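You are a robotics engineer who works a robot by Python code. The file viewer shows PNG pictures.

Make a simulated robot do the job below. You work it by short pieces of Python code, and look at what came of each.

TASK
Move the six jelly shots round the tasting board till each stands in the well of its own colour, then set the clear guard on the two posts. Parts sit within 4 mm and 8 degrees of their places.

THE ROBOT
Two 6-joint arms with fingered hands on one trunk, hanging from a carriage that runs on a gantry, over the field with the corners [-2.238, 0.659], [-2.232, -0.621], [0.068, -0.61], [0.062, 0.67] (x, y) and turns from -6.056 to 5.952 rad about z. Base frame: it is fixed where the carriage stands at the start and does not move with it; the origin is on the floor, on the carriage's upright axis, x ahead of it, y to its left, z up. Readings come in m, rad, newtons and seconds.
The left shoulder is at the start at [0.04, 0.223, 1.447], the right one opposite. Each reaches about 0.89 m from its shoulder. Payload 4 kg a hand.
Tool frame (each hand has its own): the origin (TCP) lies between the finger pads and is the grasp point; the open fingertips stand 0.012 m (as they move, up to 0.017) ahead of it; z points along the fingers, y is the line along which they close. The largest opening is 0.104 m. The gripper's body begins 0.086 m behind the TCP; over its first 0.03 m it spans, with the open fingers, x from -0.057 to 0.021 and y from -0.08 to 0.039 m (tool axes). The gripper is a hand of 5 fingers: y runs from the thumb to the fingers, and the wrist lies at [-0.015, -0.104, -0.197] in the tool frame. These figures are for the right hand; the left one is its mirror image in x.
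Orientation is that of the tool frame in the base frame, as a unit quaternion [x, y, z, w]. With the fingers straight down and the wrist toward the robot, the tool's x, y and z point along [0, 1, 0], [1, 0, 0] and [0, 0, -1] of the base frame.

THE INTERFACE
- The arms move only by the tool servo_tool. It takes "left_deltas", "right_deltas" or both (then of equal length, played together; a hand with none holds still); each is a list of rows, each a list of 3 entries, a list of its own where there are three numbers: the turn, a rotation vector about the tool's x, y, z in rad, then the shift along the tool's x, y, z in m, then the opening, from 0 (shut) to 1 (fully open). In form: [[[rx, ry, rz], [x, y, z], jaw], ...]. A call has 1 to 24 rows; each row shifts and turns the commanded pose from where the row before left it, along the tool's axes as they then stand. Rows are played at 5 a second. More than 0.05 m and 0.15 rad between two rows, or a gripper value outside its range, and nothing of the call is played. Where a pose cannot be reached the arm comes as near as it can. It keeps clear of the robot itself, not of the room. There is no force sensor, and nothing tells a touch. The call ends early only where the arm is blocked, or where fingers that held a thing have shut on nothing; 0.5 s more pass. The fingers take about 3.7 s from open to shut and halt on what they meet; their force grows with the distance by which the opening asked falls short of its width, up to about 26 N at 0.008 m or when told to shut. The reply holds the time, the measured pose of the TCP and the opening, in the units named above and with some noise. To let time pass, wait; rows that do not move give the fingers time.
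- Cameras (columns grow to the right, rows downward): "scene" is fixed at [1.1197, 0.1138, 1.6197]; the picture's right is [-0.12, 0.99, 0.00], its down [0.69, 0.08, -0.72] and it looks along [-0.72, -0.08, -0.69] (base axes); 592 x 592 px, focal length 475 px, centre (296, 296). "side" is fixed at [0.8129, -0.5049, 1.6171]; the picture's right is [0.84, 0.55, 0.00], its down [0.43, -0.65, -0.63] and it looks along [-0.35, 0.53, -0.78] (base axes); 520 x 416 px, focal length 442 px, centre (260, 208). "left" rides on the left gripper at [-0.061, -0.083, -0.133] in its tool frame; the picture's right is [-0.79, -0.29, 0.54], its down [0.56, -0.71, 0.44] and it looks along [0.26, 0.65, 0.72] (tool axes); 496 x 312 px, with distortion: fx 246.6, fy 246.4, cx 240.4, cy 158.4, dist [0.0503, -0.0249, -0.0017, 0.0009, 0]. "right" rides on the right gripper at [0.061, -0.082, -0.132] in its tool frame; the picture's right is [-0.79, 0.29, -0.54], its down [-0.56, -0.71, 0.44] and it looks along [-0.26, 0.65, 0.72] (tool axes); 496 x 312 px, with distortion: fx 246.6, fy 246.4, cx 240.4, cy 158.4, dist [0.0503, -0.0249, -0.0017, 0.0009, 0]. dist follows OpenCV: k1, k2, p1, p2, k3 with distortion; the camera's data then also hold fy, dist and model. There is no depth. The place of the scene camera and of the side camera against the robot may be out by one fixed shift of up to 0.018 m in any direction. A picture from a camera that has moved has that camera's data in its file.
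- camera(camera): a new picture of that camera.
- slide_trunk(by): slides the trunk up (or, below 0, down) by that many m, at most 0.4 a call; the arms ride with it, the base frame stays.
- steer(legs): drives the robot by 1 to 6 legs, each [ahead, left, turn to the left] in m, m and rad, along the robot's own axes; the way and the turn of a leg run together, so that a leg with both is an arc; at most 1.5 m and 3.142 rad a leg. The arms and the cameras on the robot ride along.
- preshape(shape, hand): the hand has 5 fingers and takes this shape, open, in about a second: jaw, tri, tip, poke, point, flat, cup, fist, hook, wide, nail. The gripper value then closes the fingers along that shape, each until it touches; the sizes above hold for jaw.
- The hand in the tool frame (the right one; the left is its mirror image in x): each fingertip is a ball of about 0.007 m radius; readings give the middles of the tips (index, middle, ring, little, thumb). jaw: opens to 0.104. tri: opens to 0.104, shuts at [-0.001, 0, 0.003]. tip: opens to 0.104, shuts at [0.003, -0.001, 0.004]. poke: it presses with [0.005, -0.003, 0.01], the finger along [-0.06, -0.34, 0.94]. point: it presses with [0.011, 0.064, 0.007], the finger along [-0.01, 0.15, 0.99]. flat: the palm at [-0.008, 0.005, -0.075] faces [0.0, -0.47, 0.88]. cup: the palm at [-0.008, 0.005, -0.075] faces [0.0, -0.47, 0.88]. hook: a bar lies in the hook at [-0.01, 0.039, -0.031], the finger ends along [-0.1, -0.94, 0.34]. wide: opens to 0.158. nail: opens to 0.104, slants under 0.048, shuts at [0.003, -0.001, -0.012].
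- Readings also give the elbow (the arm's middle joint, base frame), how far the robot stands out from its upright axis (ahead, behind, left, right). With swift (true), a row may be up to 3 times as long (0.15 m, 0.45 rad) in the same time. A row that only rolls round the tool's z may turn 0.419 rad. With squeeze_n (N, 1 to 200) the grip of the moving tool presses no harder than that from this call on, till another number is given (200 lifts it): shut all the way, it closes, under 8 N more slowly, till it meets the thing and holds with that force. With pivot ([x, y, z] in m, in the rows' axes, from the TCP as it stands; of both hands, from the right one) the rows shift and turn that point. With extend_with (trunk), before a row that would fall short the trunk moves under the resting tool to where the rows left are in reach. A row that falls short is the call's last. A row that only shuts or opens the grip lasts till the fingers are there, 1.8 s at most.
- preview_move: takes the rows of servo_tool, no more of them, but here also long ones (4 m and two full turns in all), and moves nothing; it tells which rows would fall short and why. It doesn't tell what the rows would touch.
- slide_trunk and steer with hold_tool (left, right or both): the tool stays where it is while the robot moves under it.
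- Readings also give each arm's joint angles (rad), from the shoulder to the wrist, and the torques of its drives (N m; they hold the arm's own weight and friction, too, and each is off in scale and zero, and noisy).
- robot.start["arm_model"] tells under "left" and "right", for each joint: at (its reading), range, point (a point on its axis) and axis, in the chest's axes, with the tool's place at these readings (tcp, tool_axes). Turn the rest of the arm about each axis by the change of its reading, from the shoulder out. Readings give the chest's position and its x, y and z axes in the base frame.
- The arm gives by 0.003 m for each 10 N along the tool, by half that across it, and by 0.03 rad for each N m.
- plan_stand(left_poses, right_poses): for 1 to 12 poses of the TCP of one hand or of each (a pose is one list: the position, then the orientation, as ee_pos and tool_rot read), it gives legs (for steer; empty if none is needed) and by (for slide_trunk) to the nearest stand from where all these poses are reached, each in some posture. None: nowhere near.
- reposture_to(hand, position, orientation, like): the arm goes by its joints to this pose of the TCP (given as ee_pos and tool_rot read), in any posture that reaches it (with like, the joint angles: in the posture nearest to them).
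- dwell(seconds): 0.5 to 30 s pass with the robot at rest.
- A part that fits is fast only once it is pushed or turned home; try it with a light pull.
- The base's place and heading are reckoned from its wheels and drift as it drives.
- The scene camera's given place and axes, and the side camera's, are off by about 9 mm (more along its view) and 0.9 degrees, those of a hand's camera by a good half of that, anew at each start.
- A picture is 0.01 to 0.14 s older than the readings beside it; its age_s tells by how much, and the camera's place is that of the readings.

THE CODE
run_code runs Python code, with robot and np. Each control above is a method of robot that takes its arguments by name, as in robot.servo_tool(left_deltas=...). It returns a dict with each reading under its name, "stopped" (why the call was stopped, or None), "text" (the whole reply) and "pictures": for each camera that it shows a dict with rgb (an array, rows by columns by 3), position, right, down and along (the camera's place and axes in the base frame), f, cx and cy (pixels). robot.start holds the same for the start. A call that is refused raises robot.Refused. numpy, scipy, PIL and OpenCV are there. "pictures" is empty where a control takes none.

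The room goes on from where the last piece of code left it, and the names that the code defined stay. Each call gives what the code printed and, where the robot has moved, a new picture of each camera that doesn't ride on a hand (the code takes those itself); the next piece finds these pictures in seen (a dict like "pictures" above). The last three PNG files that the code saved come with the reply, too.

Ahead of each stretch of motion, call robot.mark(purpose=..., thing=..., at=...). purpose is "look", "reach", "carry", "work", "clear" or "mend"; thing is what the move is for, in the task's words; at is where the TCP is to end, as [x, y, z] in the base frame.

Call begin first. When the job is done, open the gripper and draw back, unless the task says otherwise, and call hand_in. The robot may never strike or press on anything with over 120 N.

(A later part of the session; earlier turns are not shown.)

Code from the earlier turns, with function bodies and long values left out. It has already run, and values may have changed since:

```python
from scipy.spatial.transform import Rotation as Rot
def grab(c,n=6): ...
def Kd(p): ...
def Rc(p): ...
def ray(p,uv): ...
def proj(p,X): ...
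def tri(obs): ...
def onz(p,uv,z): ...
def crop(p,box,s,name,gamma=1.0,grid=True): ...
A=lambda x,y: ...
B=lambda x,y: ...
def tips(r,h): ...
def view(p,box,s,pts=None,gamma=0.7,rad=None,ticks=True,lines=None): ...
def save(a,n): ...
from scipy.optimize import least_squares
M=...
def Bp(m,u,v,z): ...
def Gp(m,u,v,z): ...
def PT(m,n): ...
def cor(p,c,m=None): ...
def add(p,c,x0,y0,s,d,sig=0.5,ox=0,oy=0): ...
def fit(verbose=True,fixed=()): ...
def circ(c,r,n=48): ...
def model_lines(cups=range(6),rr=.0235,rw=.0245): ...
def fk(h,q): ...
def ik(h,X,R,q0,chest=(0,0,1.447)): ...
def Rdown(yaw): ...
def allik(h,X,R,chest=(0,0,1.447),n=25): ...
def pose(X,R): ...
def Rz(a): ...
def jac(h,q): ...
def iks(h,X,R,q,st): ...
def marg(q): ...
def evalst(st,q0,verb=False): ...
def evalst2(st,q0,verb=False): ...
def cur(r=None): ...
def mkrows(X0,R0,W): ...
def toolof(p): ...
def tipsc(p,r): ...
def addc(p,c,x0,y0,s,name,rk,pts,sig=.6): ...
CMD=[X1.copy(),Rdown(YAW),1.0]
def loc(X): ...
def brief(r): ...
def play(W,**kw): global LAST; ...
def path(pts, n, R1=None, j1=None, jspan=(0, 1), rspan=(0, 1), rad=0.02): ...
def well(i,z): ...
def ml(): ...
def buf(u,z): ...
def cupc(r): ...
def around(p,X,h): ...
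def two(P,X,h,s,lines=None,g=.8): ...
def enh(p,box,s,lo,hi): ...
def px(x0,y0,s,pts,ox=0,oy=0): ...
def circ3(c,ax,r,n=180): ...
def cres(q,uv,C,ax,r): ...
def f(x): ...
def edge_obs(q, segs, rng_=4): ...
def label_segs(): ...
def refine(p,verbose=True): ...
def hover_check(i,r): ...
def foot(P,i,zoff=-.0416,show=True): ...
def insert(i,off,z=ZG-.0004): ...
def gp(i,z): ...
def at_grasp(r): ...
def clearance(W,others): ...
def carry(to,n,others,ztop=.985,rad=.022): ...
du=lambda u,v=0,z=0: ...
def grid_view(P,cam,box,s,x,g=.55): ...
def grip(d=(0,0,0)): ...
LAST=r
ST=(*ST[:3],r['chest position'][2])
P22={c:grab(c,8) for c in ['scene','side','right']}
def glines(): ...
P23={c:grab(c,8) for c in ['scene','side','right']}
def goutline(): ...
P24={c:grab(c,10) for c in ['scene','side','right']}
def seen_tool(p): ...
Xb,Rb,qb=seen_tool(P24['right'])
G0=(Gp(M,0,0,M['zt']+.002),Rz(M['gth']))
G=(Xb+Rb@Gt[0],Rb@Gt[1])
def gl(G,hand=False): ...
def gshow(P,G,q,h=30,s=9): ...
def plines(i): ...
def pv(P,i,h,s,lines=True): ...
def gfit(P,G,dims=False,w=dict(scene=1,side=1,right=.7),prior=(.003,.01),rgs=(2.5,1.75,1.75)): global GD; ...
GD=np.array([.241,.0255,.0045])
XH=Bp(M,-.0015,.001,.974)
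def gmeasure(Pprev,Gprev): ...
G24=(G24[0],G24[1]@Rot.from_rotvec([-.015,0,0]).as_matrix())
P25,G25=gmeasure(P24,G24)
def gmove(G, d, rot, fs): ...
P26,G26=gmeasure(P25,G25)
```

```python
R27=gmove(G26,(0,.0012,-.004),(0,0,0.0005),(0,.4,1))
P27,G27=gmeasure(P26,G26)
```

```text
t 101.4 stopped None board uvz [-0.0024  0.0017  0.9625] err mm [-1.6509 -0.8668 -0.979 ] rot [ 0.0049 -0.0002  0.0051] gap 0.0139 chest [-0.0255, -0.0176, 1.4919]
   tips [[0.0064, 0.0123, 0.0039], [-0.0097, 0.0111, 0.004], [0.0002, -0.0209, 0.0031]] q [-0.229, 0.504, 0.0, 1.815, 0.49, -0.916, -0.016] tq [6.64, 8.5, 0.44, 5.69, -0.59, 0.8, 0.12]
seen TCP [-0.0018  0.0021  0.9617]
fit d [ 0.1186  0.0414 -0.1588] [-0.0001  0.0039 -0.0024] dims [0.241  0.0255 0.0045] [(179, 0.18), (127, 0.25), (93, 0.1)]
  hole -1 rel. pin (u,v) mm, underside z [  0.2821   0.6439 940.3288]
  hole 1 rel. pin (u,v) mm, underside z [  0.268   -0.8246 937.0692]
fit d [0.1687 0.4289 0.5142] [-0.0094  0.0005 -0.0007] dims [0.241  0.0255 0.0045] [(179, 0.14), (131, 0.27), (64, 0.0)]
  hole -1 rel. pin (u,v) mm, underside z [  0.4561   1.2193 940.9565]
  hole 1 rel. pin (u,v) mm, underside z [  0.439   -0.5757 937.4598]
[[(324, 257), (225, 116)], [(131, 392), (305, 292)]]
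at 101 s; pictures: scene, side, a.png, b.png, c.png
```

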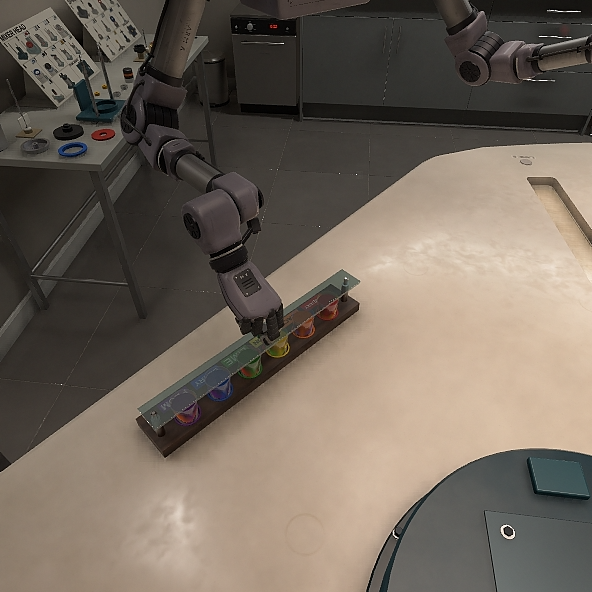

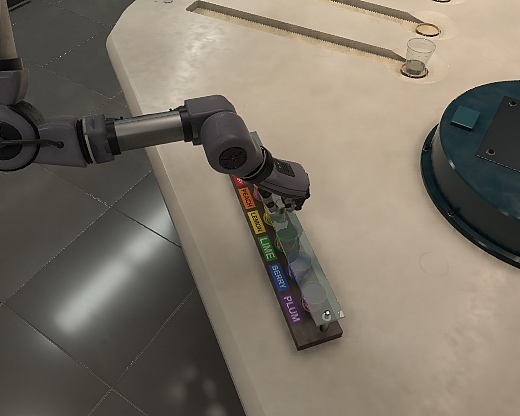

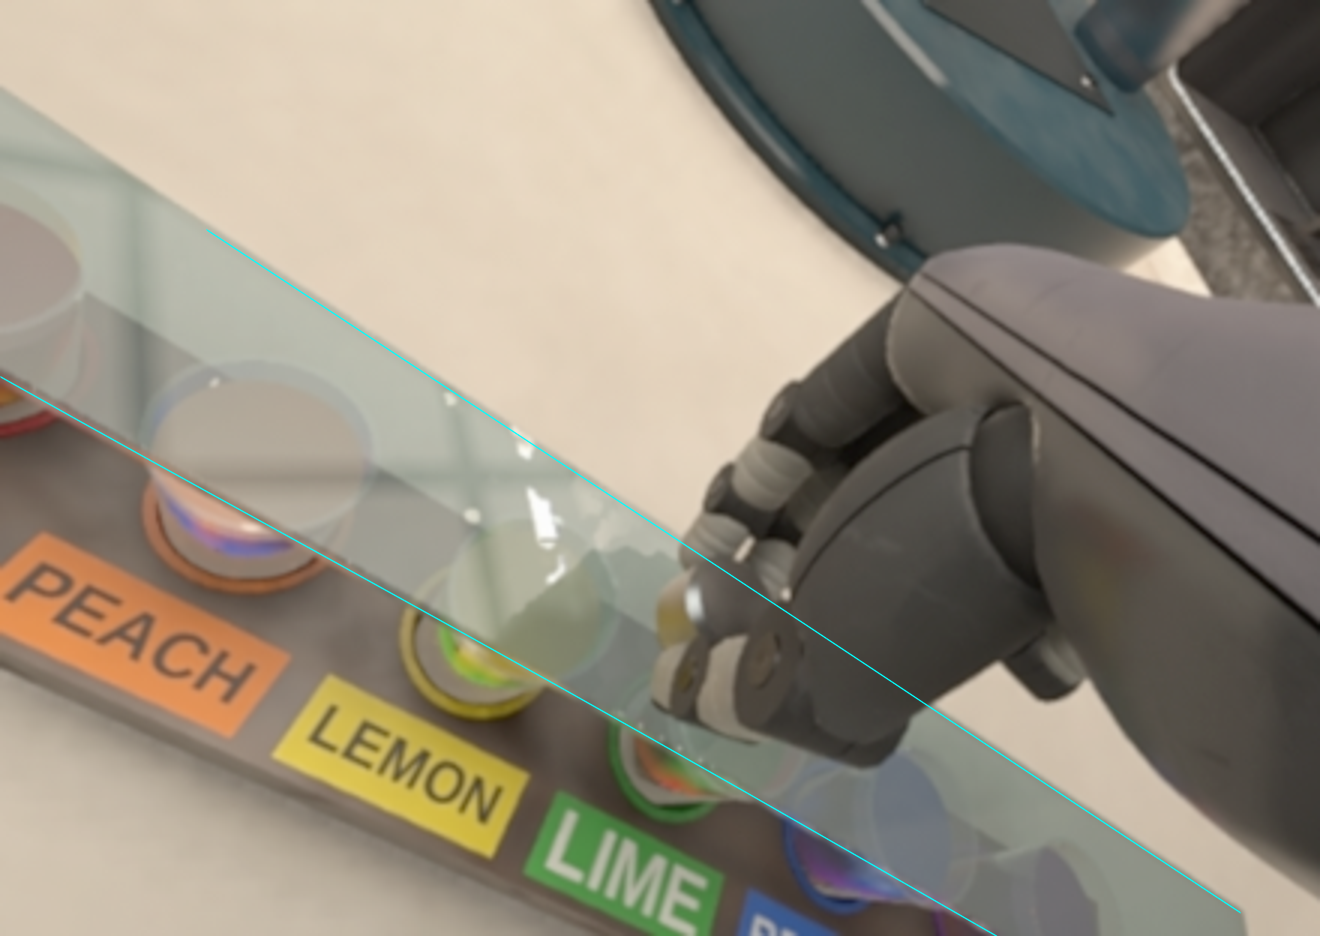

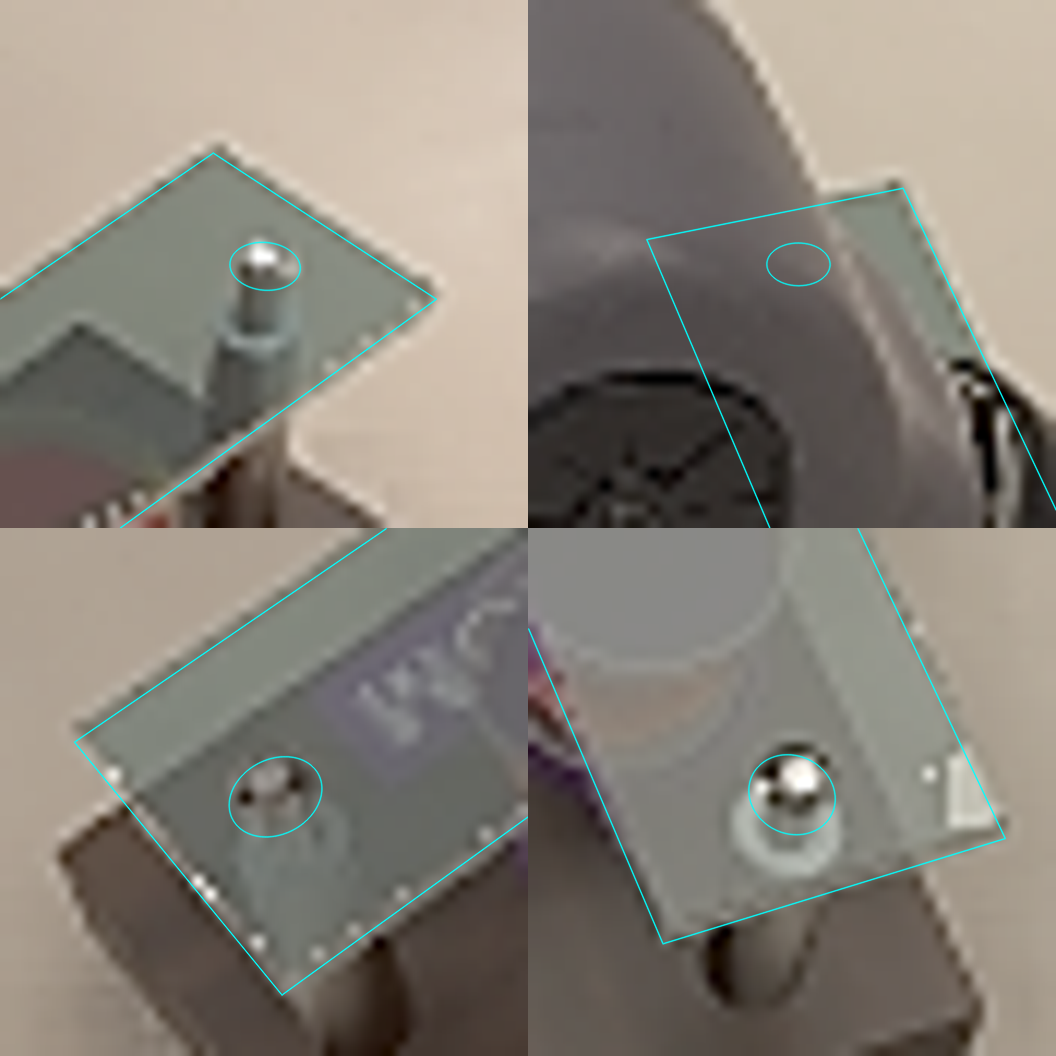

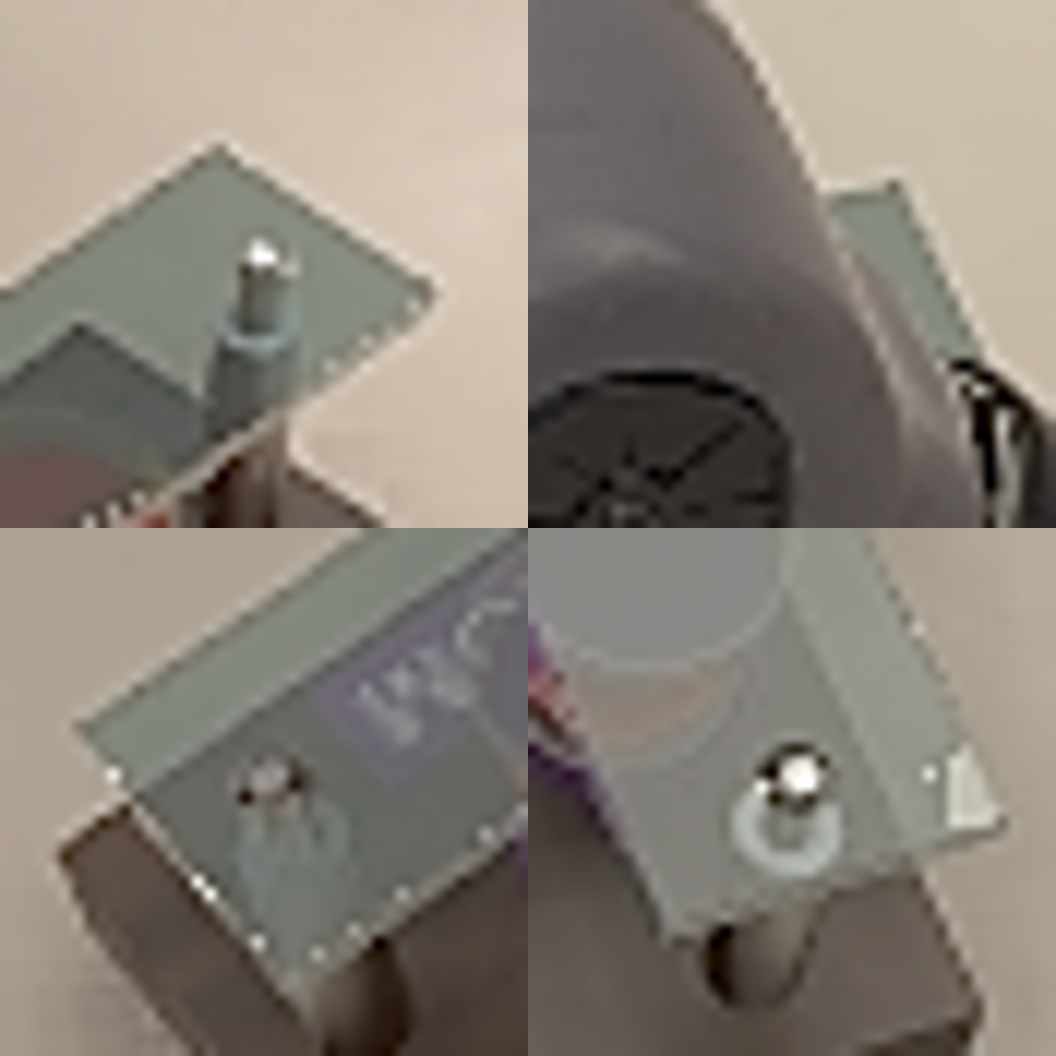

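```python
R28=gmove(G27,(-.0002,0,-.0115),(0,0,0.002),(.2,.55,.85,1))
P28,G28=gmeasure(P27,G27)
```

```text
t 102.4 stopped None board uvz [-0.0016  0.0029  0.9523] err mm [-0.6887  0.2664  0.321 ] rot [ 0.0005 -0.0008  0.0008] gap 0.014 chest [-0.0253, -0.0178, 1.492]
   tips [[0.0064, 0.0123, 0.0039], [-0.0097, 0.0111, 0.004], [0.0002, -0.0209, 0.0031]] q [-0.223, 0.485, 0.0, 1.784, 0.489, -0.89, -0.047] tq [5.42, 7.31, 0.73, 5.27, -0.66, 0.45, 0.13]
seen TCP [-0.0016  0.0032  0.9515]
fit d [-0.3036 -0.1825  0.4698] [ 0.0021 -0.0014 -0.0049] dims [0.241  0.0255 0.0045] [(179, 0.15), (131, 0.31), (96, 0.09)]
  hole -1 rel. pin (u,v) mm, underside z [  0.2372   1.2404 929.6376]
  hole 1 rel. pin (u,v) mm, underside z [  0.2351   0.576  928.4094]
fit d [0.1463 0.2756 0.4118] [-0.0009 -0.0025  0.0014] dims [0.241  0.0255 0.0045] [(178, 0.15), (137, 0.28), (66, 0.0)]
  hole -1 rel. pin (u,v) mm, underside z [  0.3896   1.1962 929.4882]
  hole 1 rel. pin (u,v) mm, underside z [  0.3896   1.1703 929.3793]
[[(323, 261), (225, 119)], [(133, 395), (305, 294)]]
at 102 s; pictures: scene, side, a.png, b.png, c.png
```

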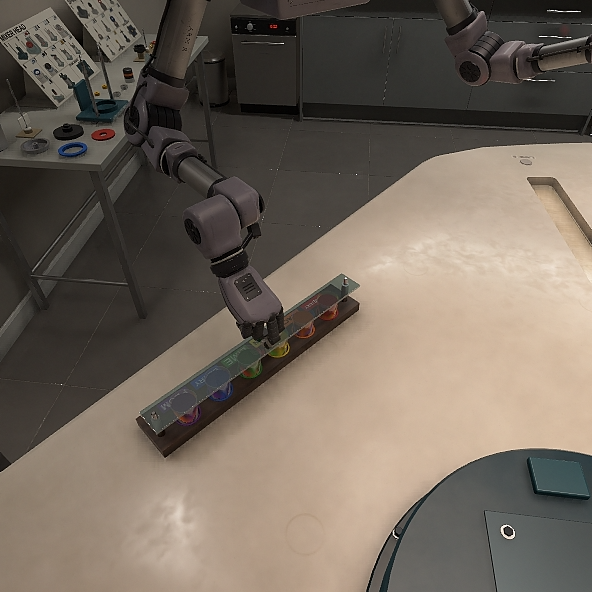

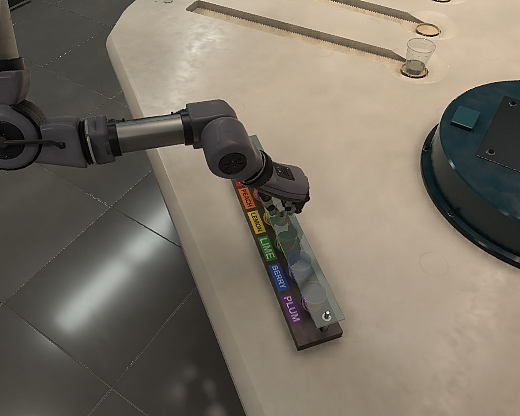

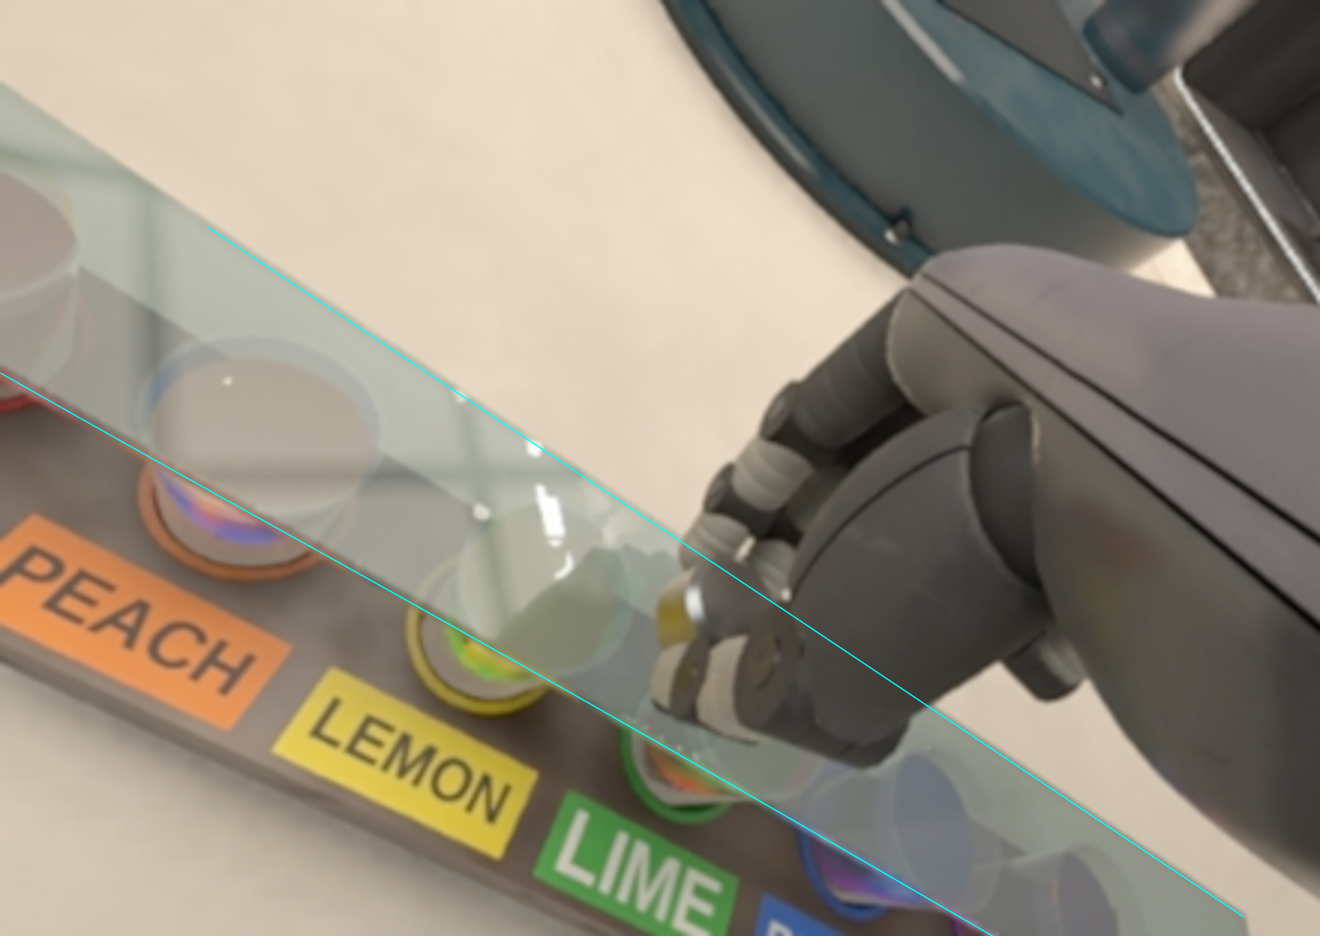

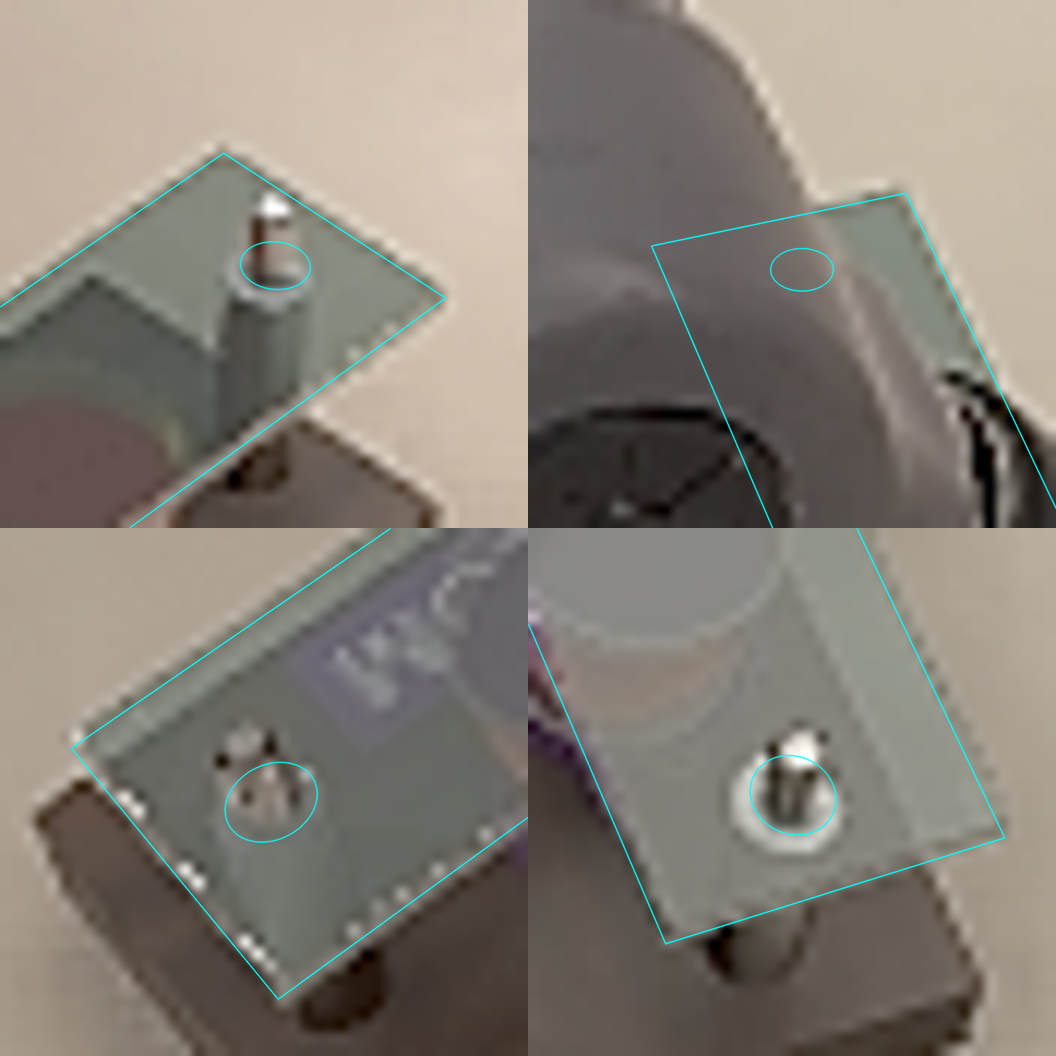

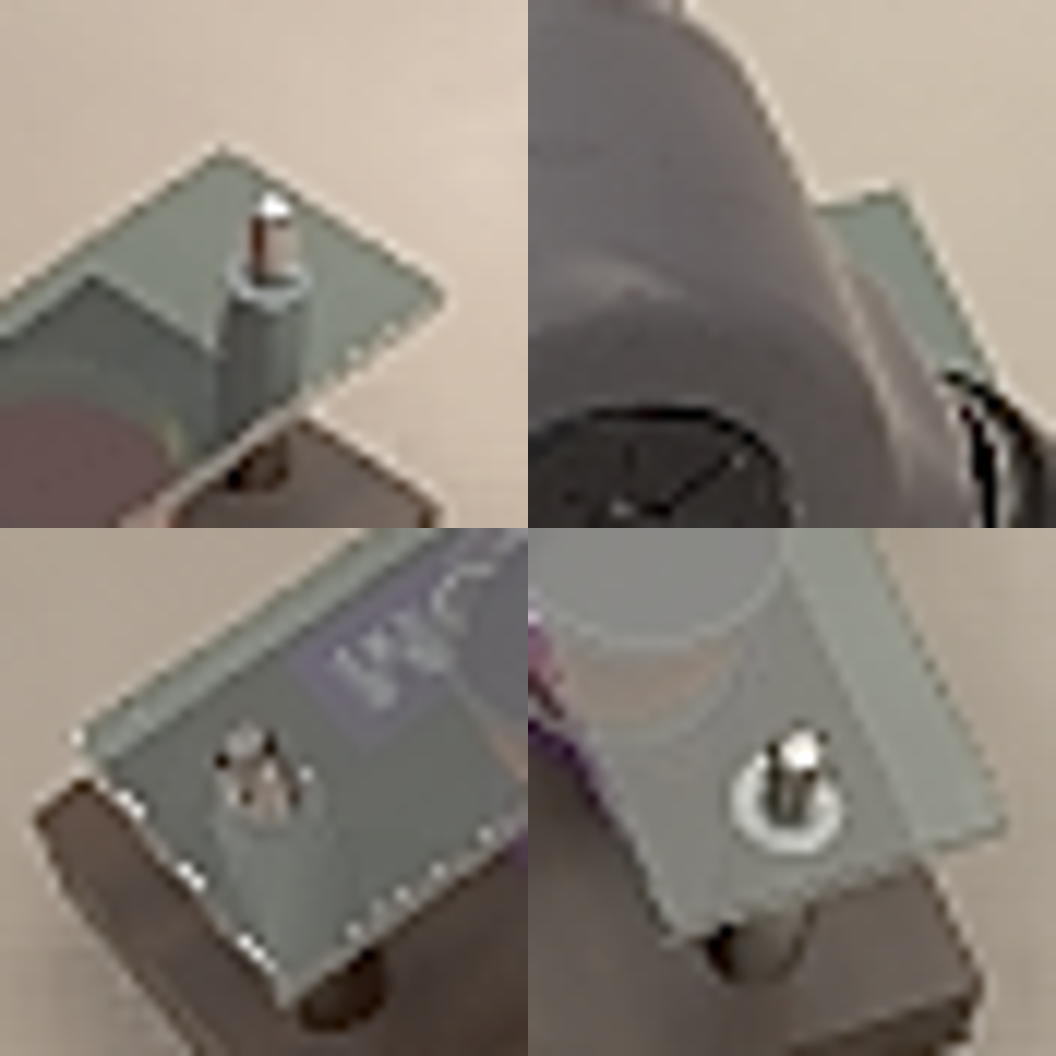

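```python
XE=Bp(M,-.001,.004,1.11)
q=np.array(LAST['right_joint angles'])
for z in (1.0,1.05,1.08,1.11):
    q,e=iks('right',np.r_[XE[:2],z],CMD[1],q,ST); sv=np.linalg.svd(jac('right',q))[1][-1]; print(q,e,marg(q),sv); assert e<1e-3 and sv>.03
robot.mark(purpose='clear',thing='clear guard',at=XE.tolist())
play([(CMD[0],CMD[1],.42)])
R29=play(path([XE],7,None,.75,(.15,1)))
P29={c:grab(c,10) for c in ['scene','side','right']}
G29=gfit(P29,G28,False,dict(scene=1,side=1,right=0))
q,dx=refine(P29['right'])
save(np.vstack([view(q,(0,170,330,312),4,None,.8),view(q,(0,170,330,312),4,None,.8,lines=ml())]),'a.png')
save(view(cor(P29['scene'],'scene'),(125,265,375,465),5,None,.7,lines=ml()+[[PT(M,f'bc_{i%4}') for i in range(5)]]),'b.png')
save(np.hstack([view(cor(P29['side'],'side'),(210,125,360,360),4,None,.8),view(cor(P29['side'],'side'),(210,125,360,360),4,None,.8,lines=ml())]),'c.png')
```

```text
[-0.2482  0.5811  0.      1.9198  0.5125 -0.9729  0.0651] 1.0795429375736374e-10 0.5935171156146919 0.10810026173719203
[-0.2737  0.7095  0.      2.0517  0.5519 -1.0356  0.1993] 3.8862387891157805e-09 0.4615495030068728 0.08310150583765398
[-0.2904  0.8098  0.      2.1224  0.586  -1.0527  0.2937] 2.0840732097823758e-10 0.39090393609258234 0.06629020254002162
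[-0.316   0.94    0.      2.1862  0.6264 -1.0413  0.4084] 1.029832132619467e-14 0.32709096473059684 0.04778327776400223
t 104.1 stopped None board uvz [-0.0023  0.0025  0.9515] err mm [-1.4362 -0.0819 -0.479 ] rot [ 0.0024 -0.0014  0.0008] gap 0.0441 chest [-0.0254, -0.0177, 1.4919]
   tips [[0.0081, 0.0288, 0.0039], [-0.0106, 0.0282, 0.0039], [-0.0001, -0.031, 0.0033]] q [-0.222, 0.483, 0.0, 1.78, 0.489, -0.89, -0.049] tq [6.36, 7.5, 0.96, 4.85, -0.62, 0.58, 0.08]
t 106.0 stopped None board uvz [-0.002   0.0042  1.1098] err mm [-1.0266  0.1936 -0.2   ] rot [ 0.0024 -0.0014  0.0008] gap 0.0766 chest [-0.0254, -0.0177, 1.4919]
   tips [[0.0097, 0.0446, 0.0042], [-0.0101, 0.0458, 0.0038], [0.0006, -0.0461, 0.0035]] q [-0.311, 0.93, 0.0, 2.187, 0.621, -1.051, 0.401] tq [5.28, 9.83, 0.52, 3.63, -0.76, 0.63, 0.06]
fit d [0.2776 0.3041 0.3958] [-0.0008 -0.0025  0.0017] dims [0.241  0.0255 0.0045] [(187, 0.12), (181, 0.21), (87, 0.0)]
  hole -1 rel. pin (u,v) mm, underside z [  0.5209   1.1612 929.4735]
  hole 1 rel. pin (u,v) mm, underside z [  0.5208   1.2625 929.361 ]
seen TCP (board uvz) [-0.0002  0.0058  1.1087] shift mm [2.1485 0.9396 0.041 ] n 74 med 0.11
at 106 s; pictures: scene, side, a.png, b.png, c.png
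```

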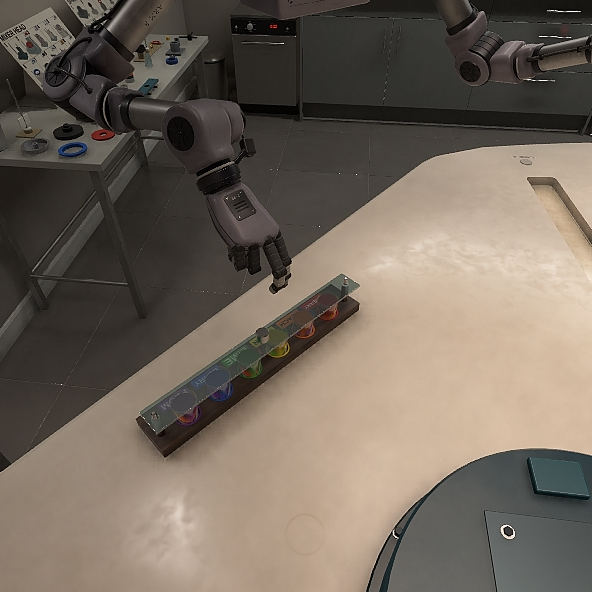

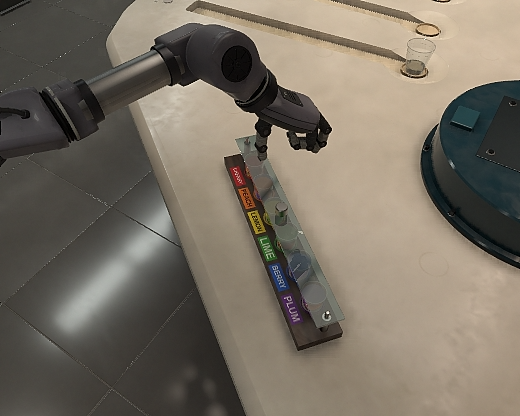

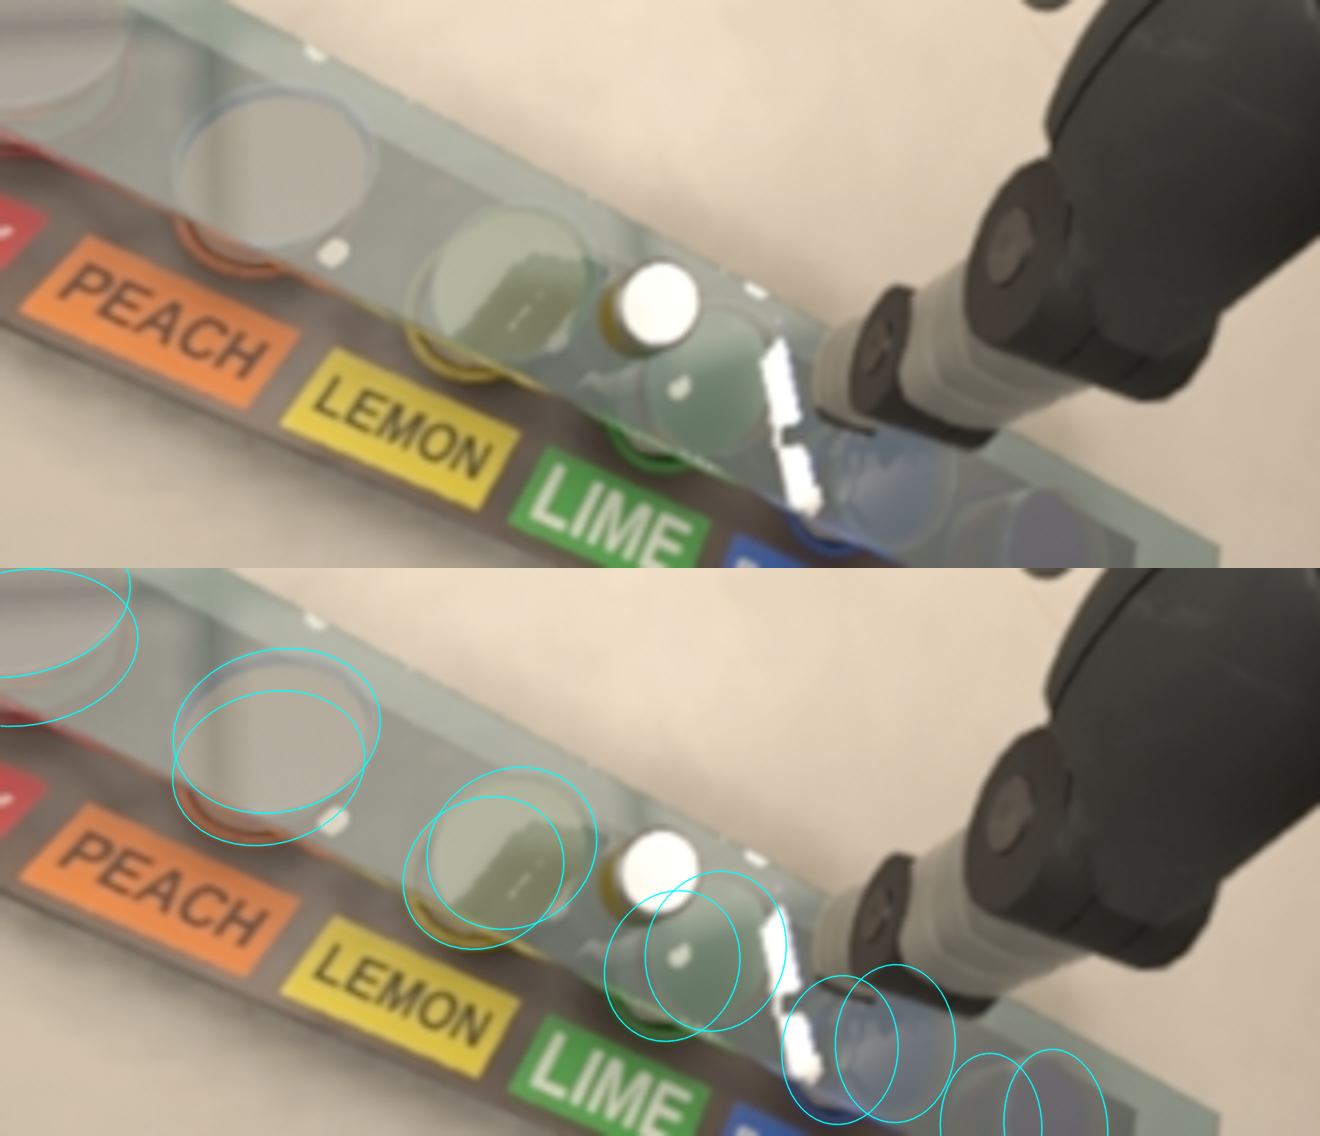

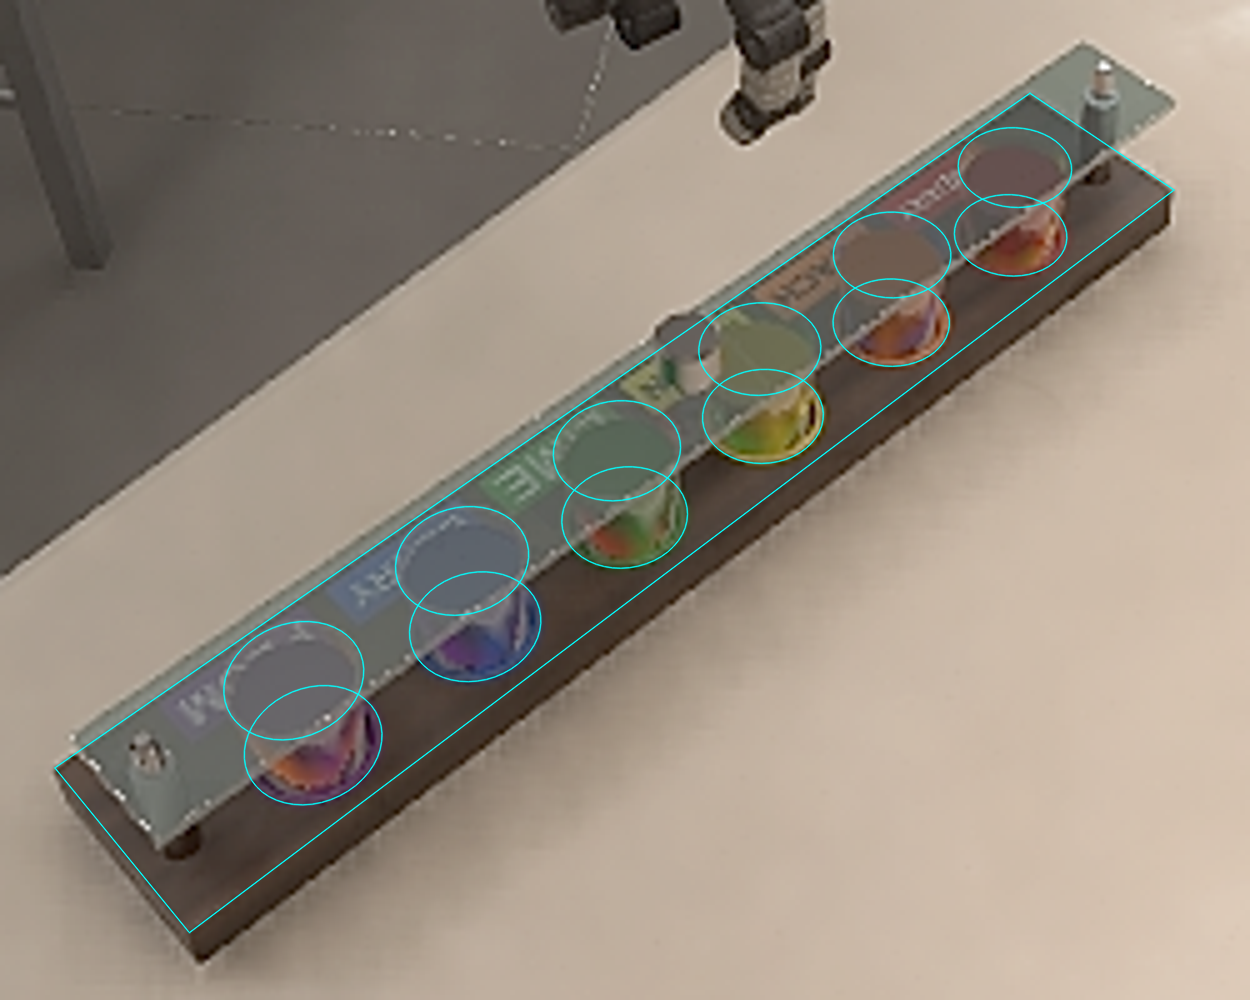

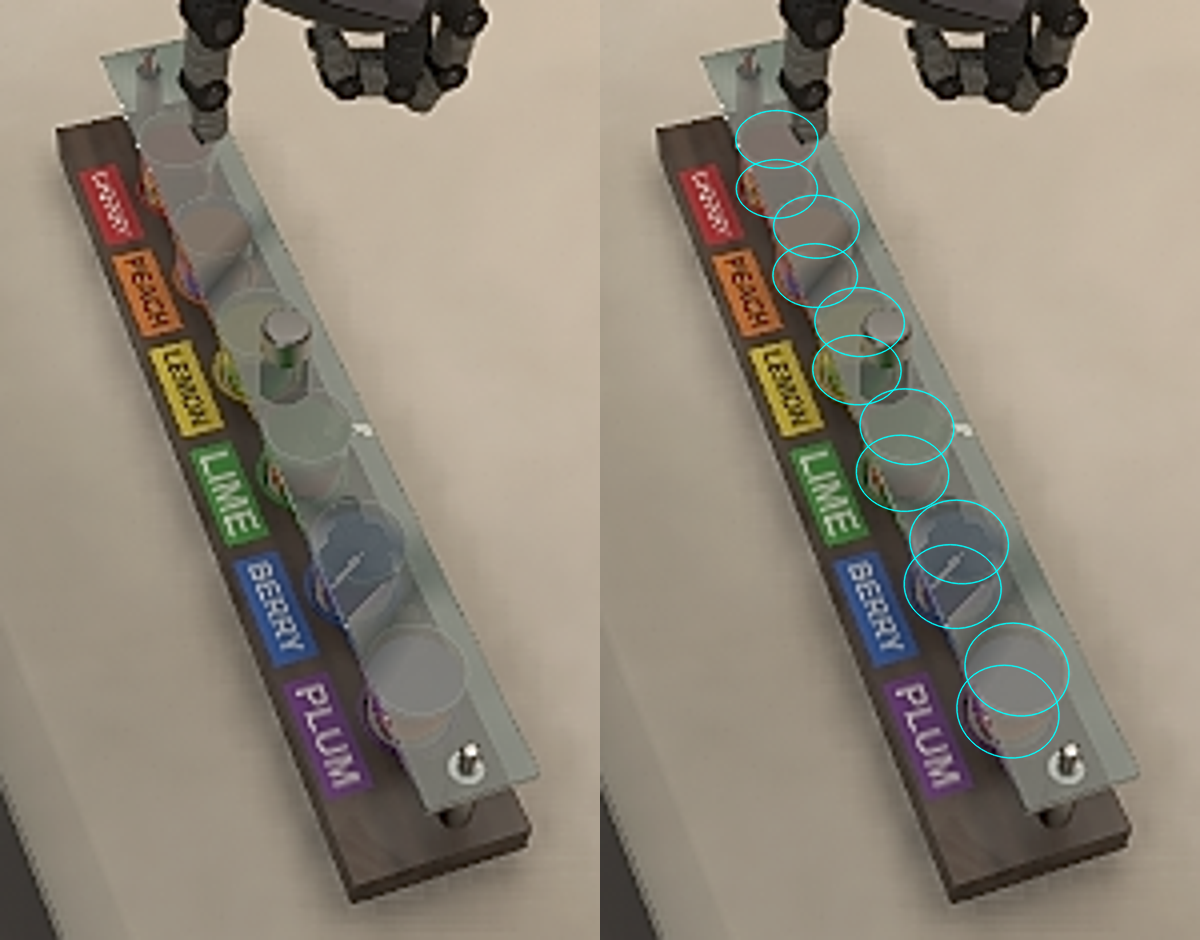

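Request:
hand_in()

```text
Handed in.
```

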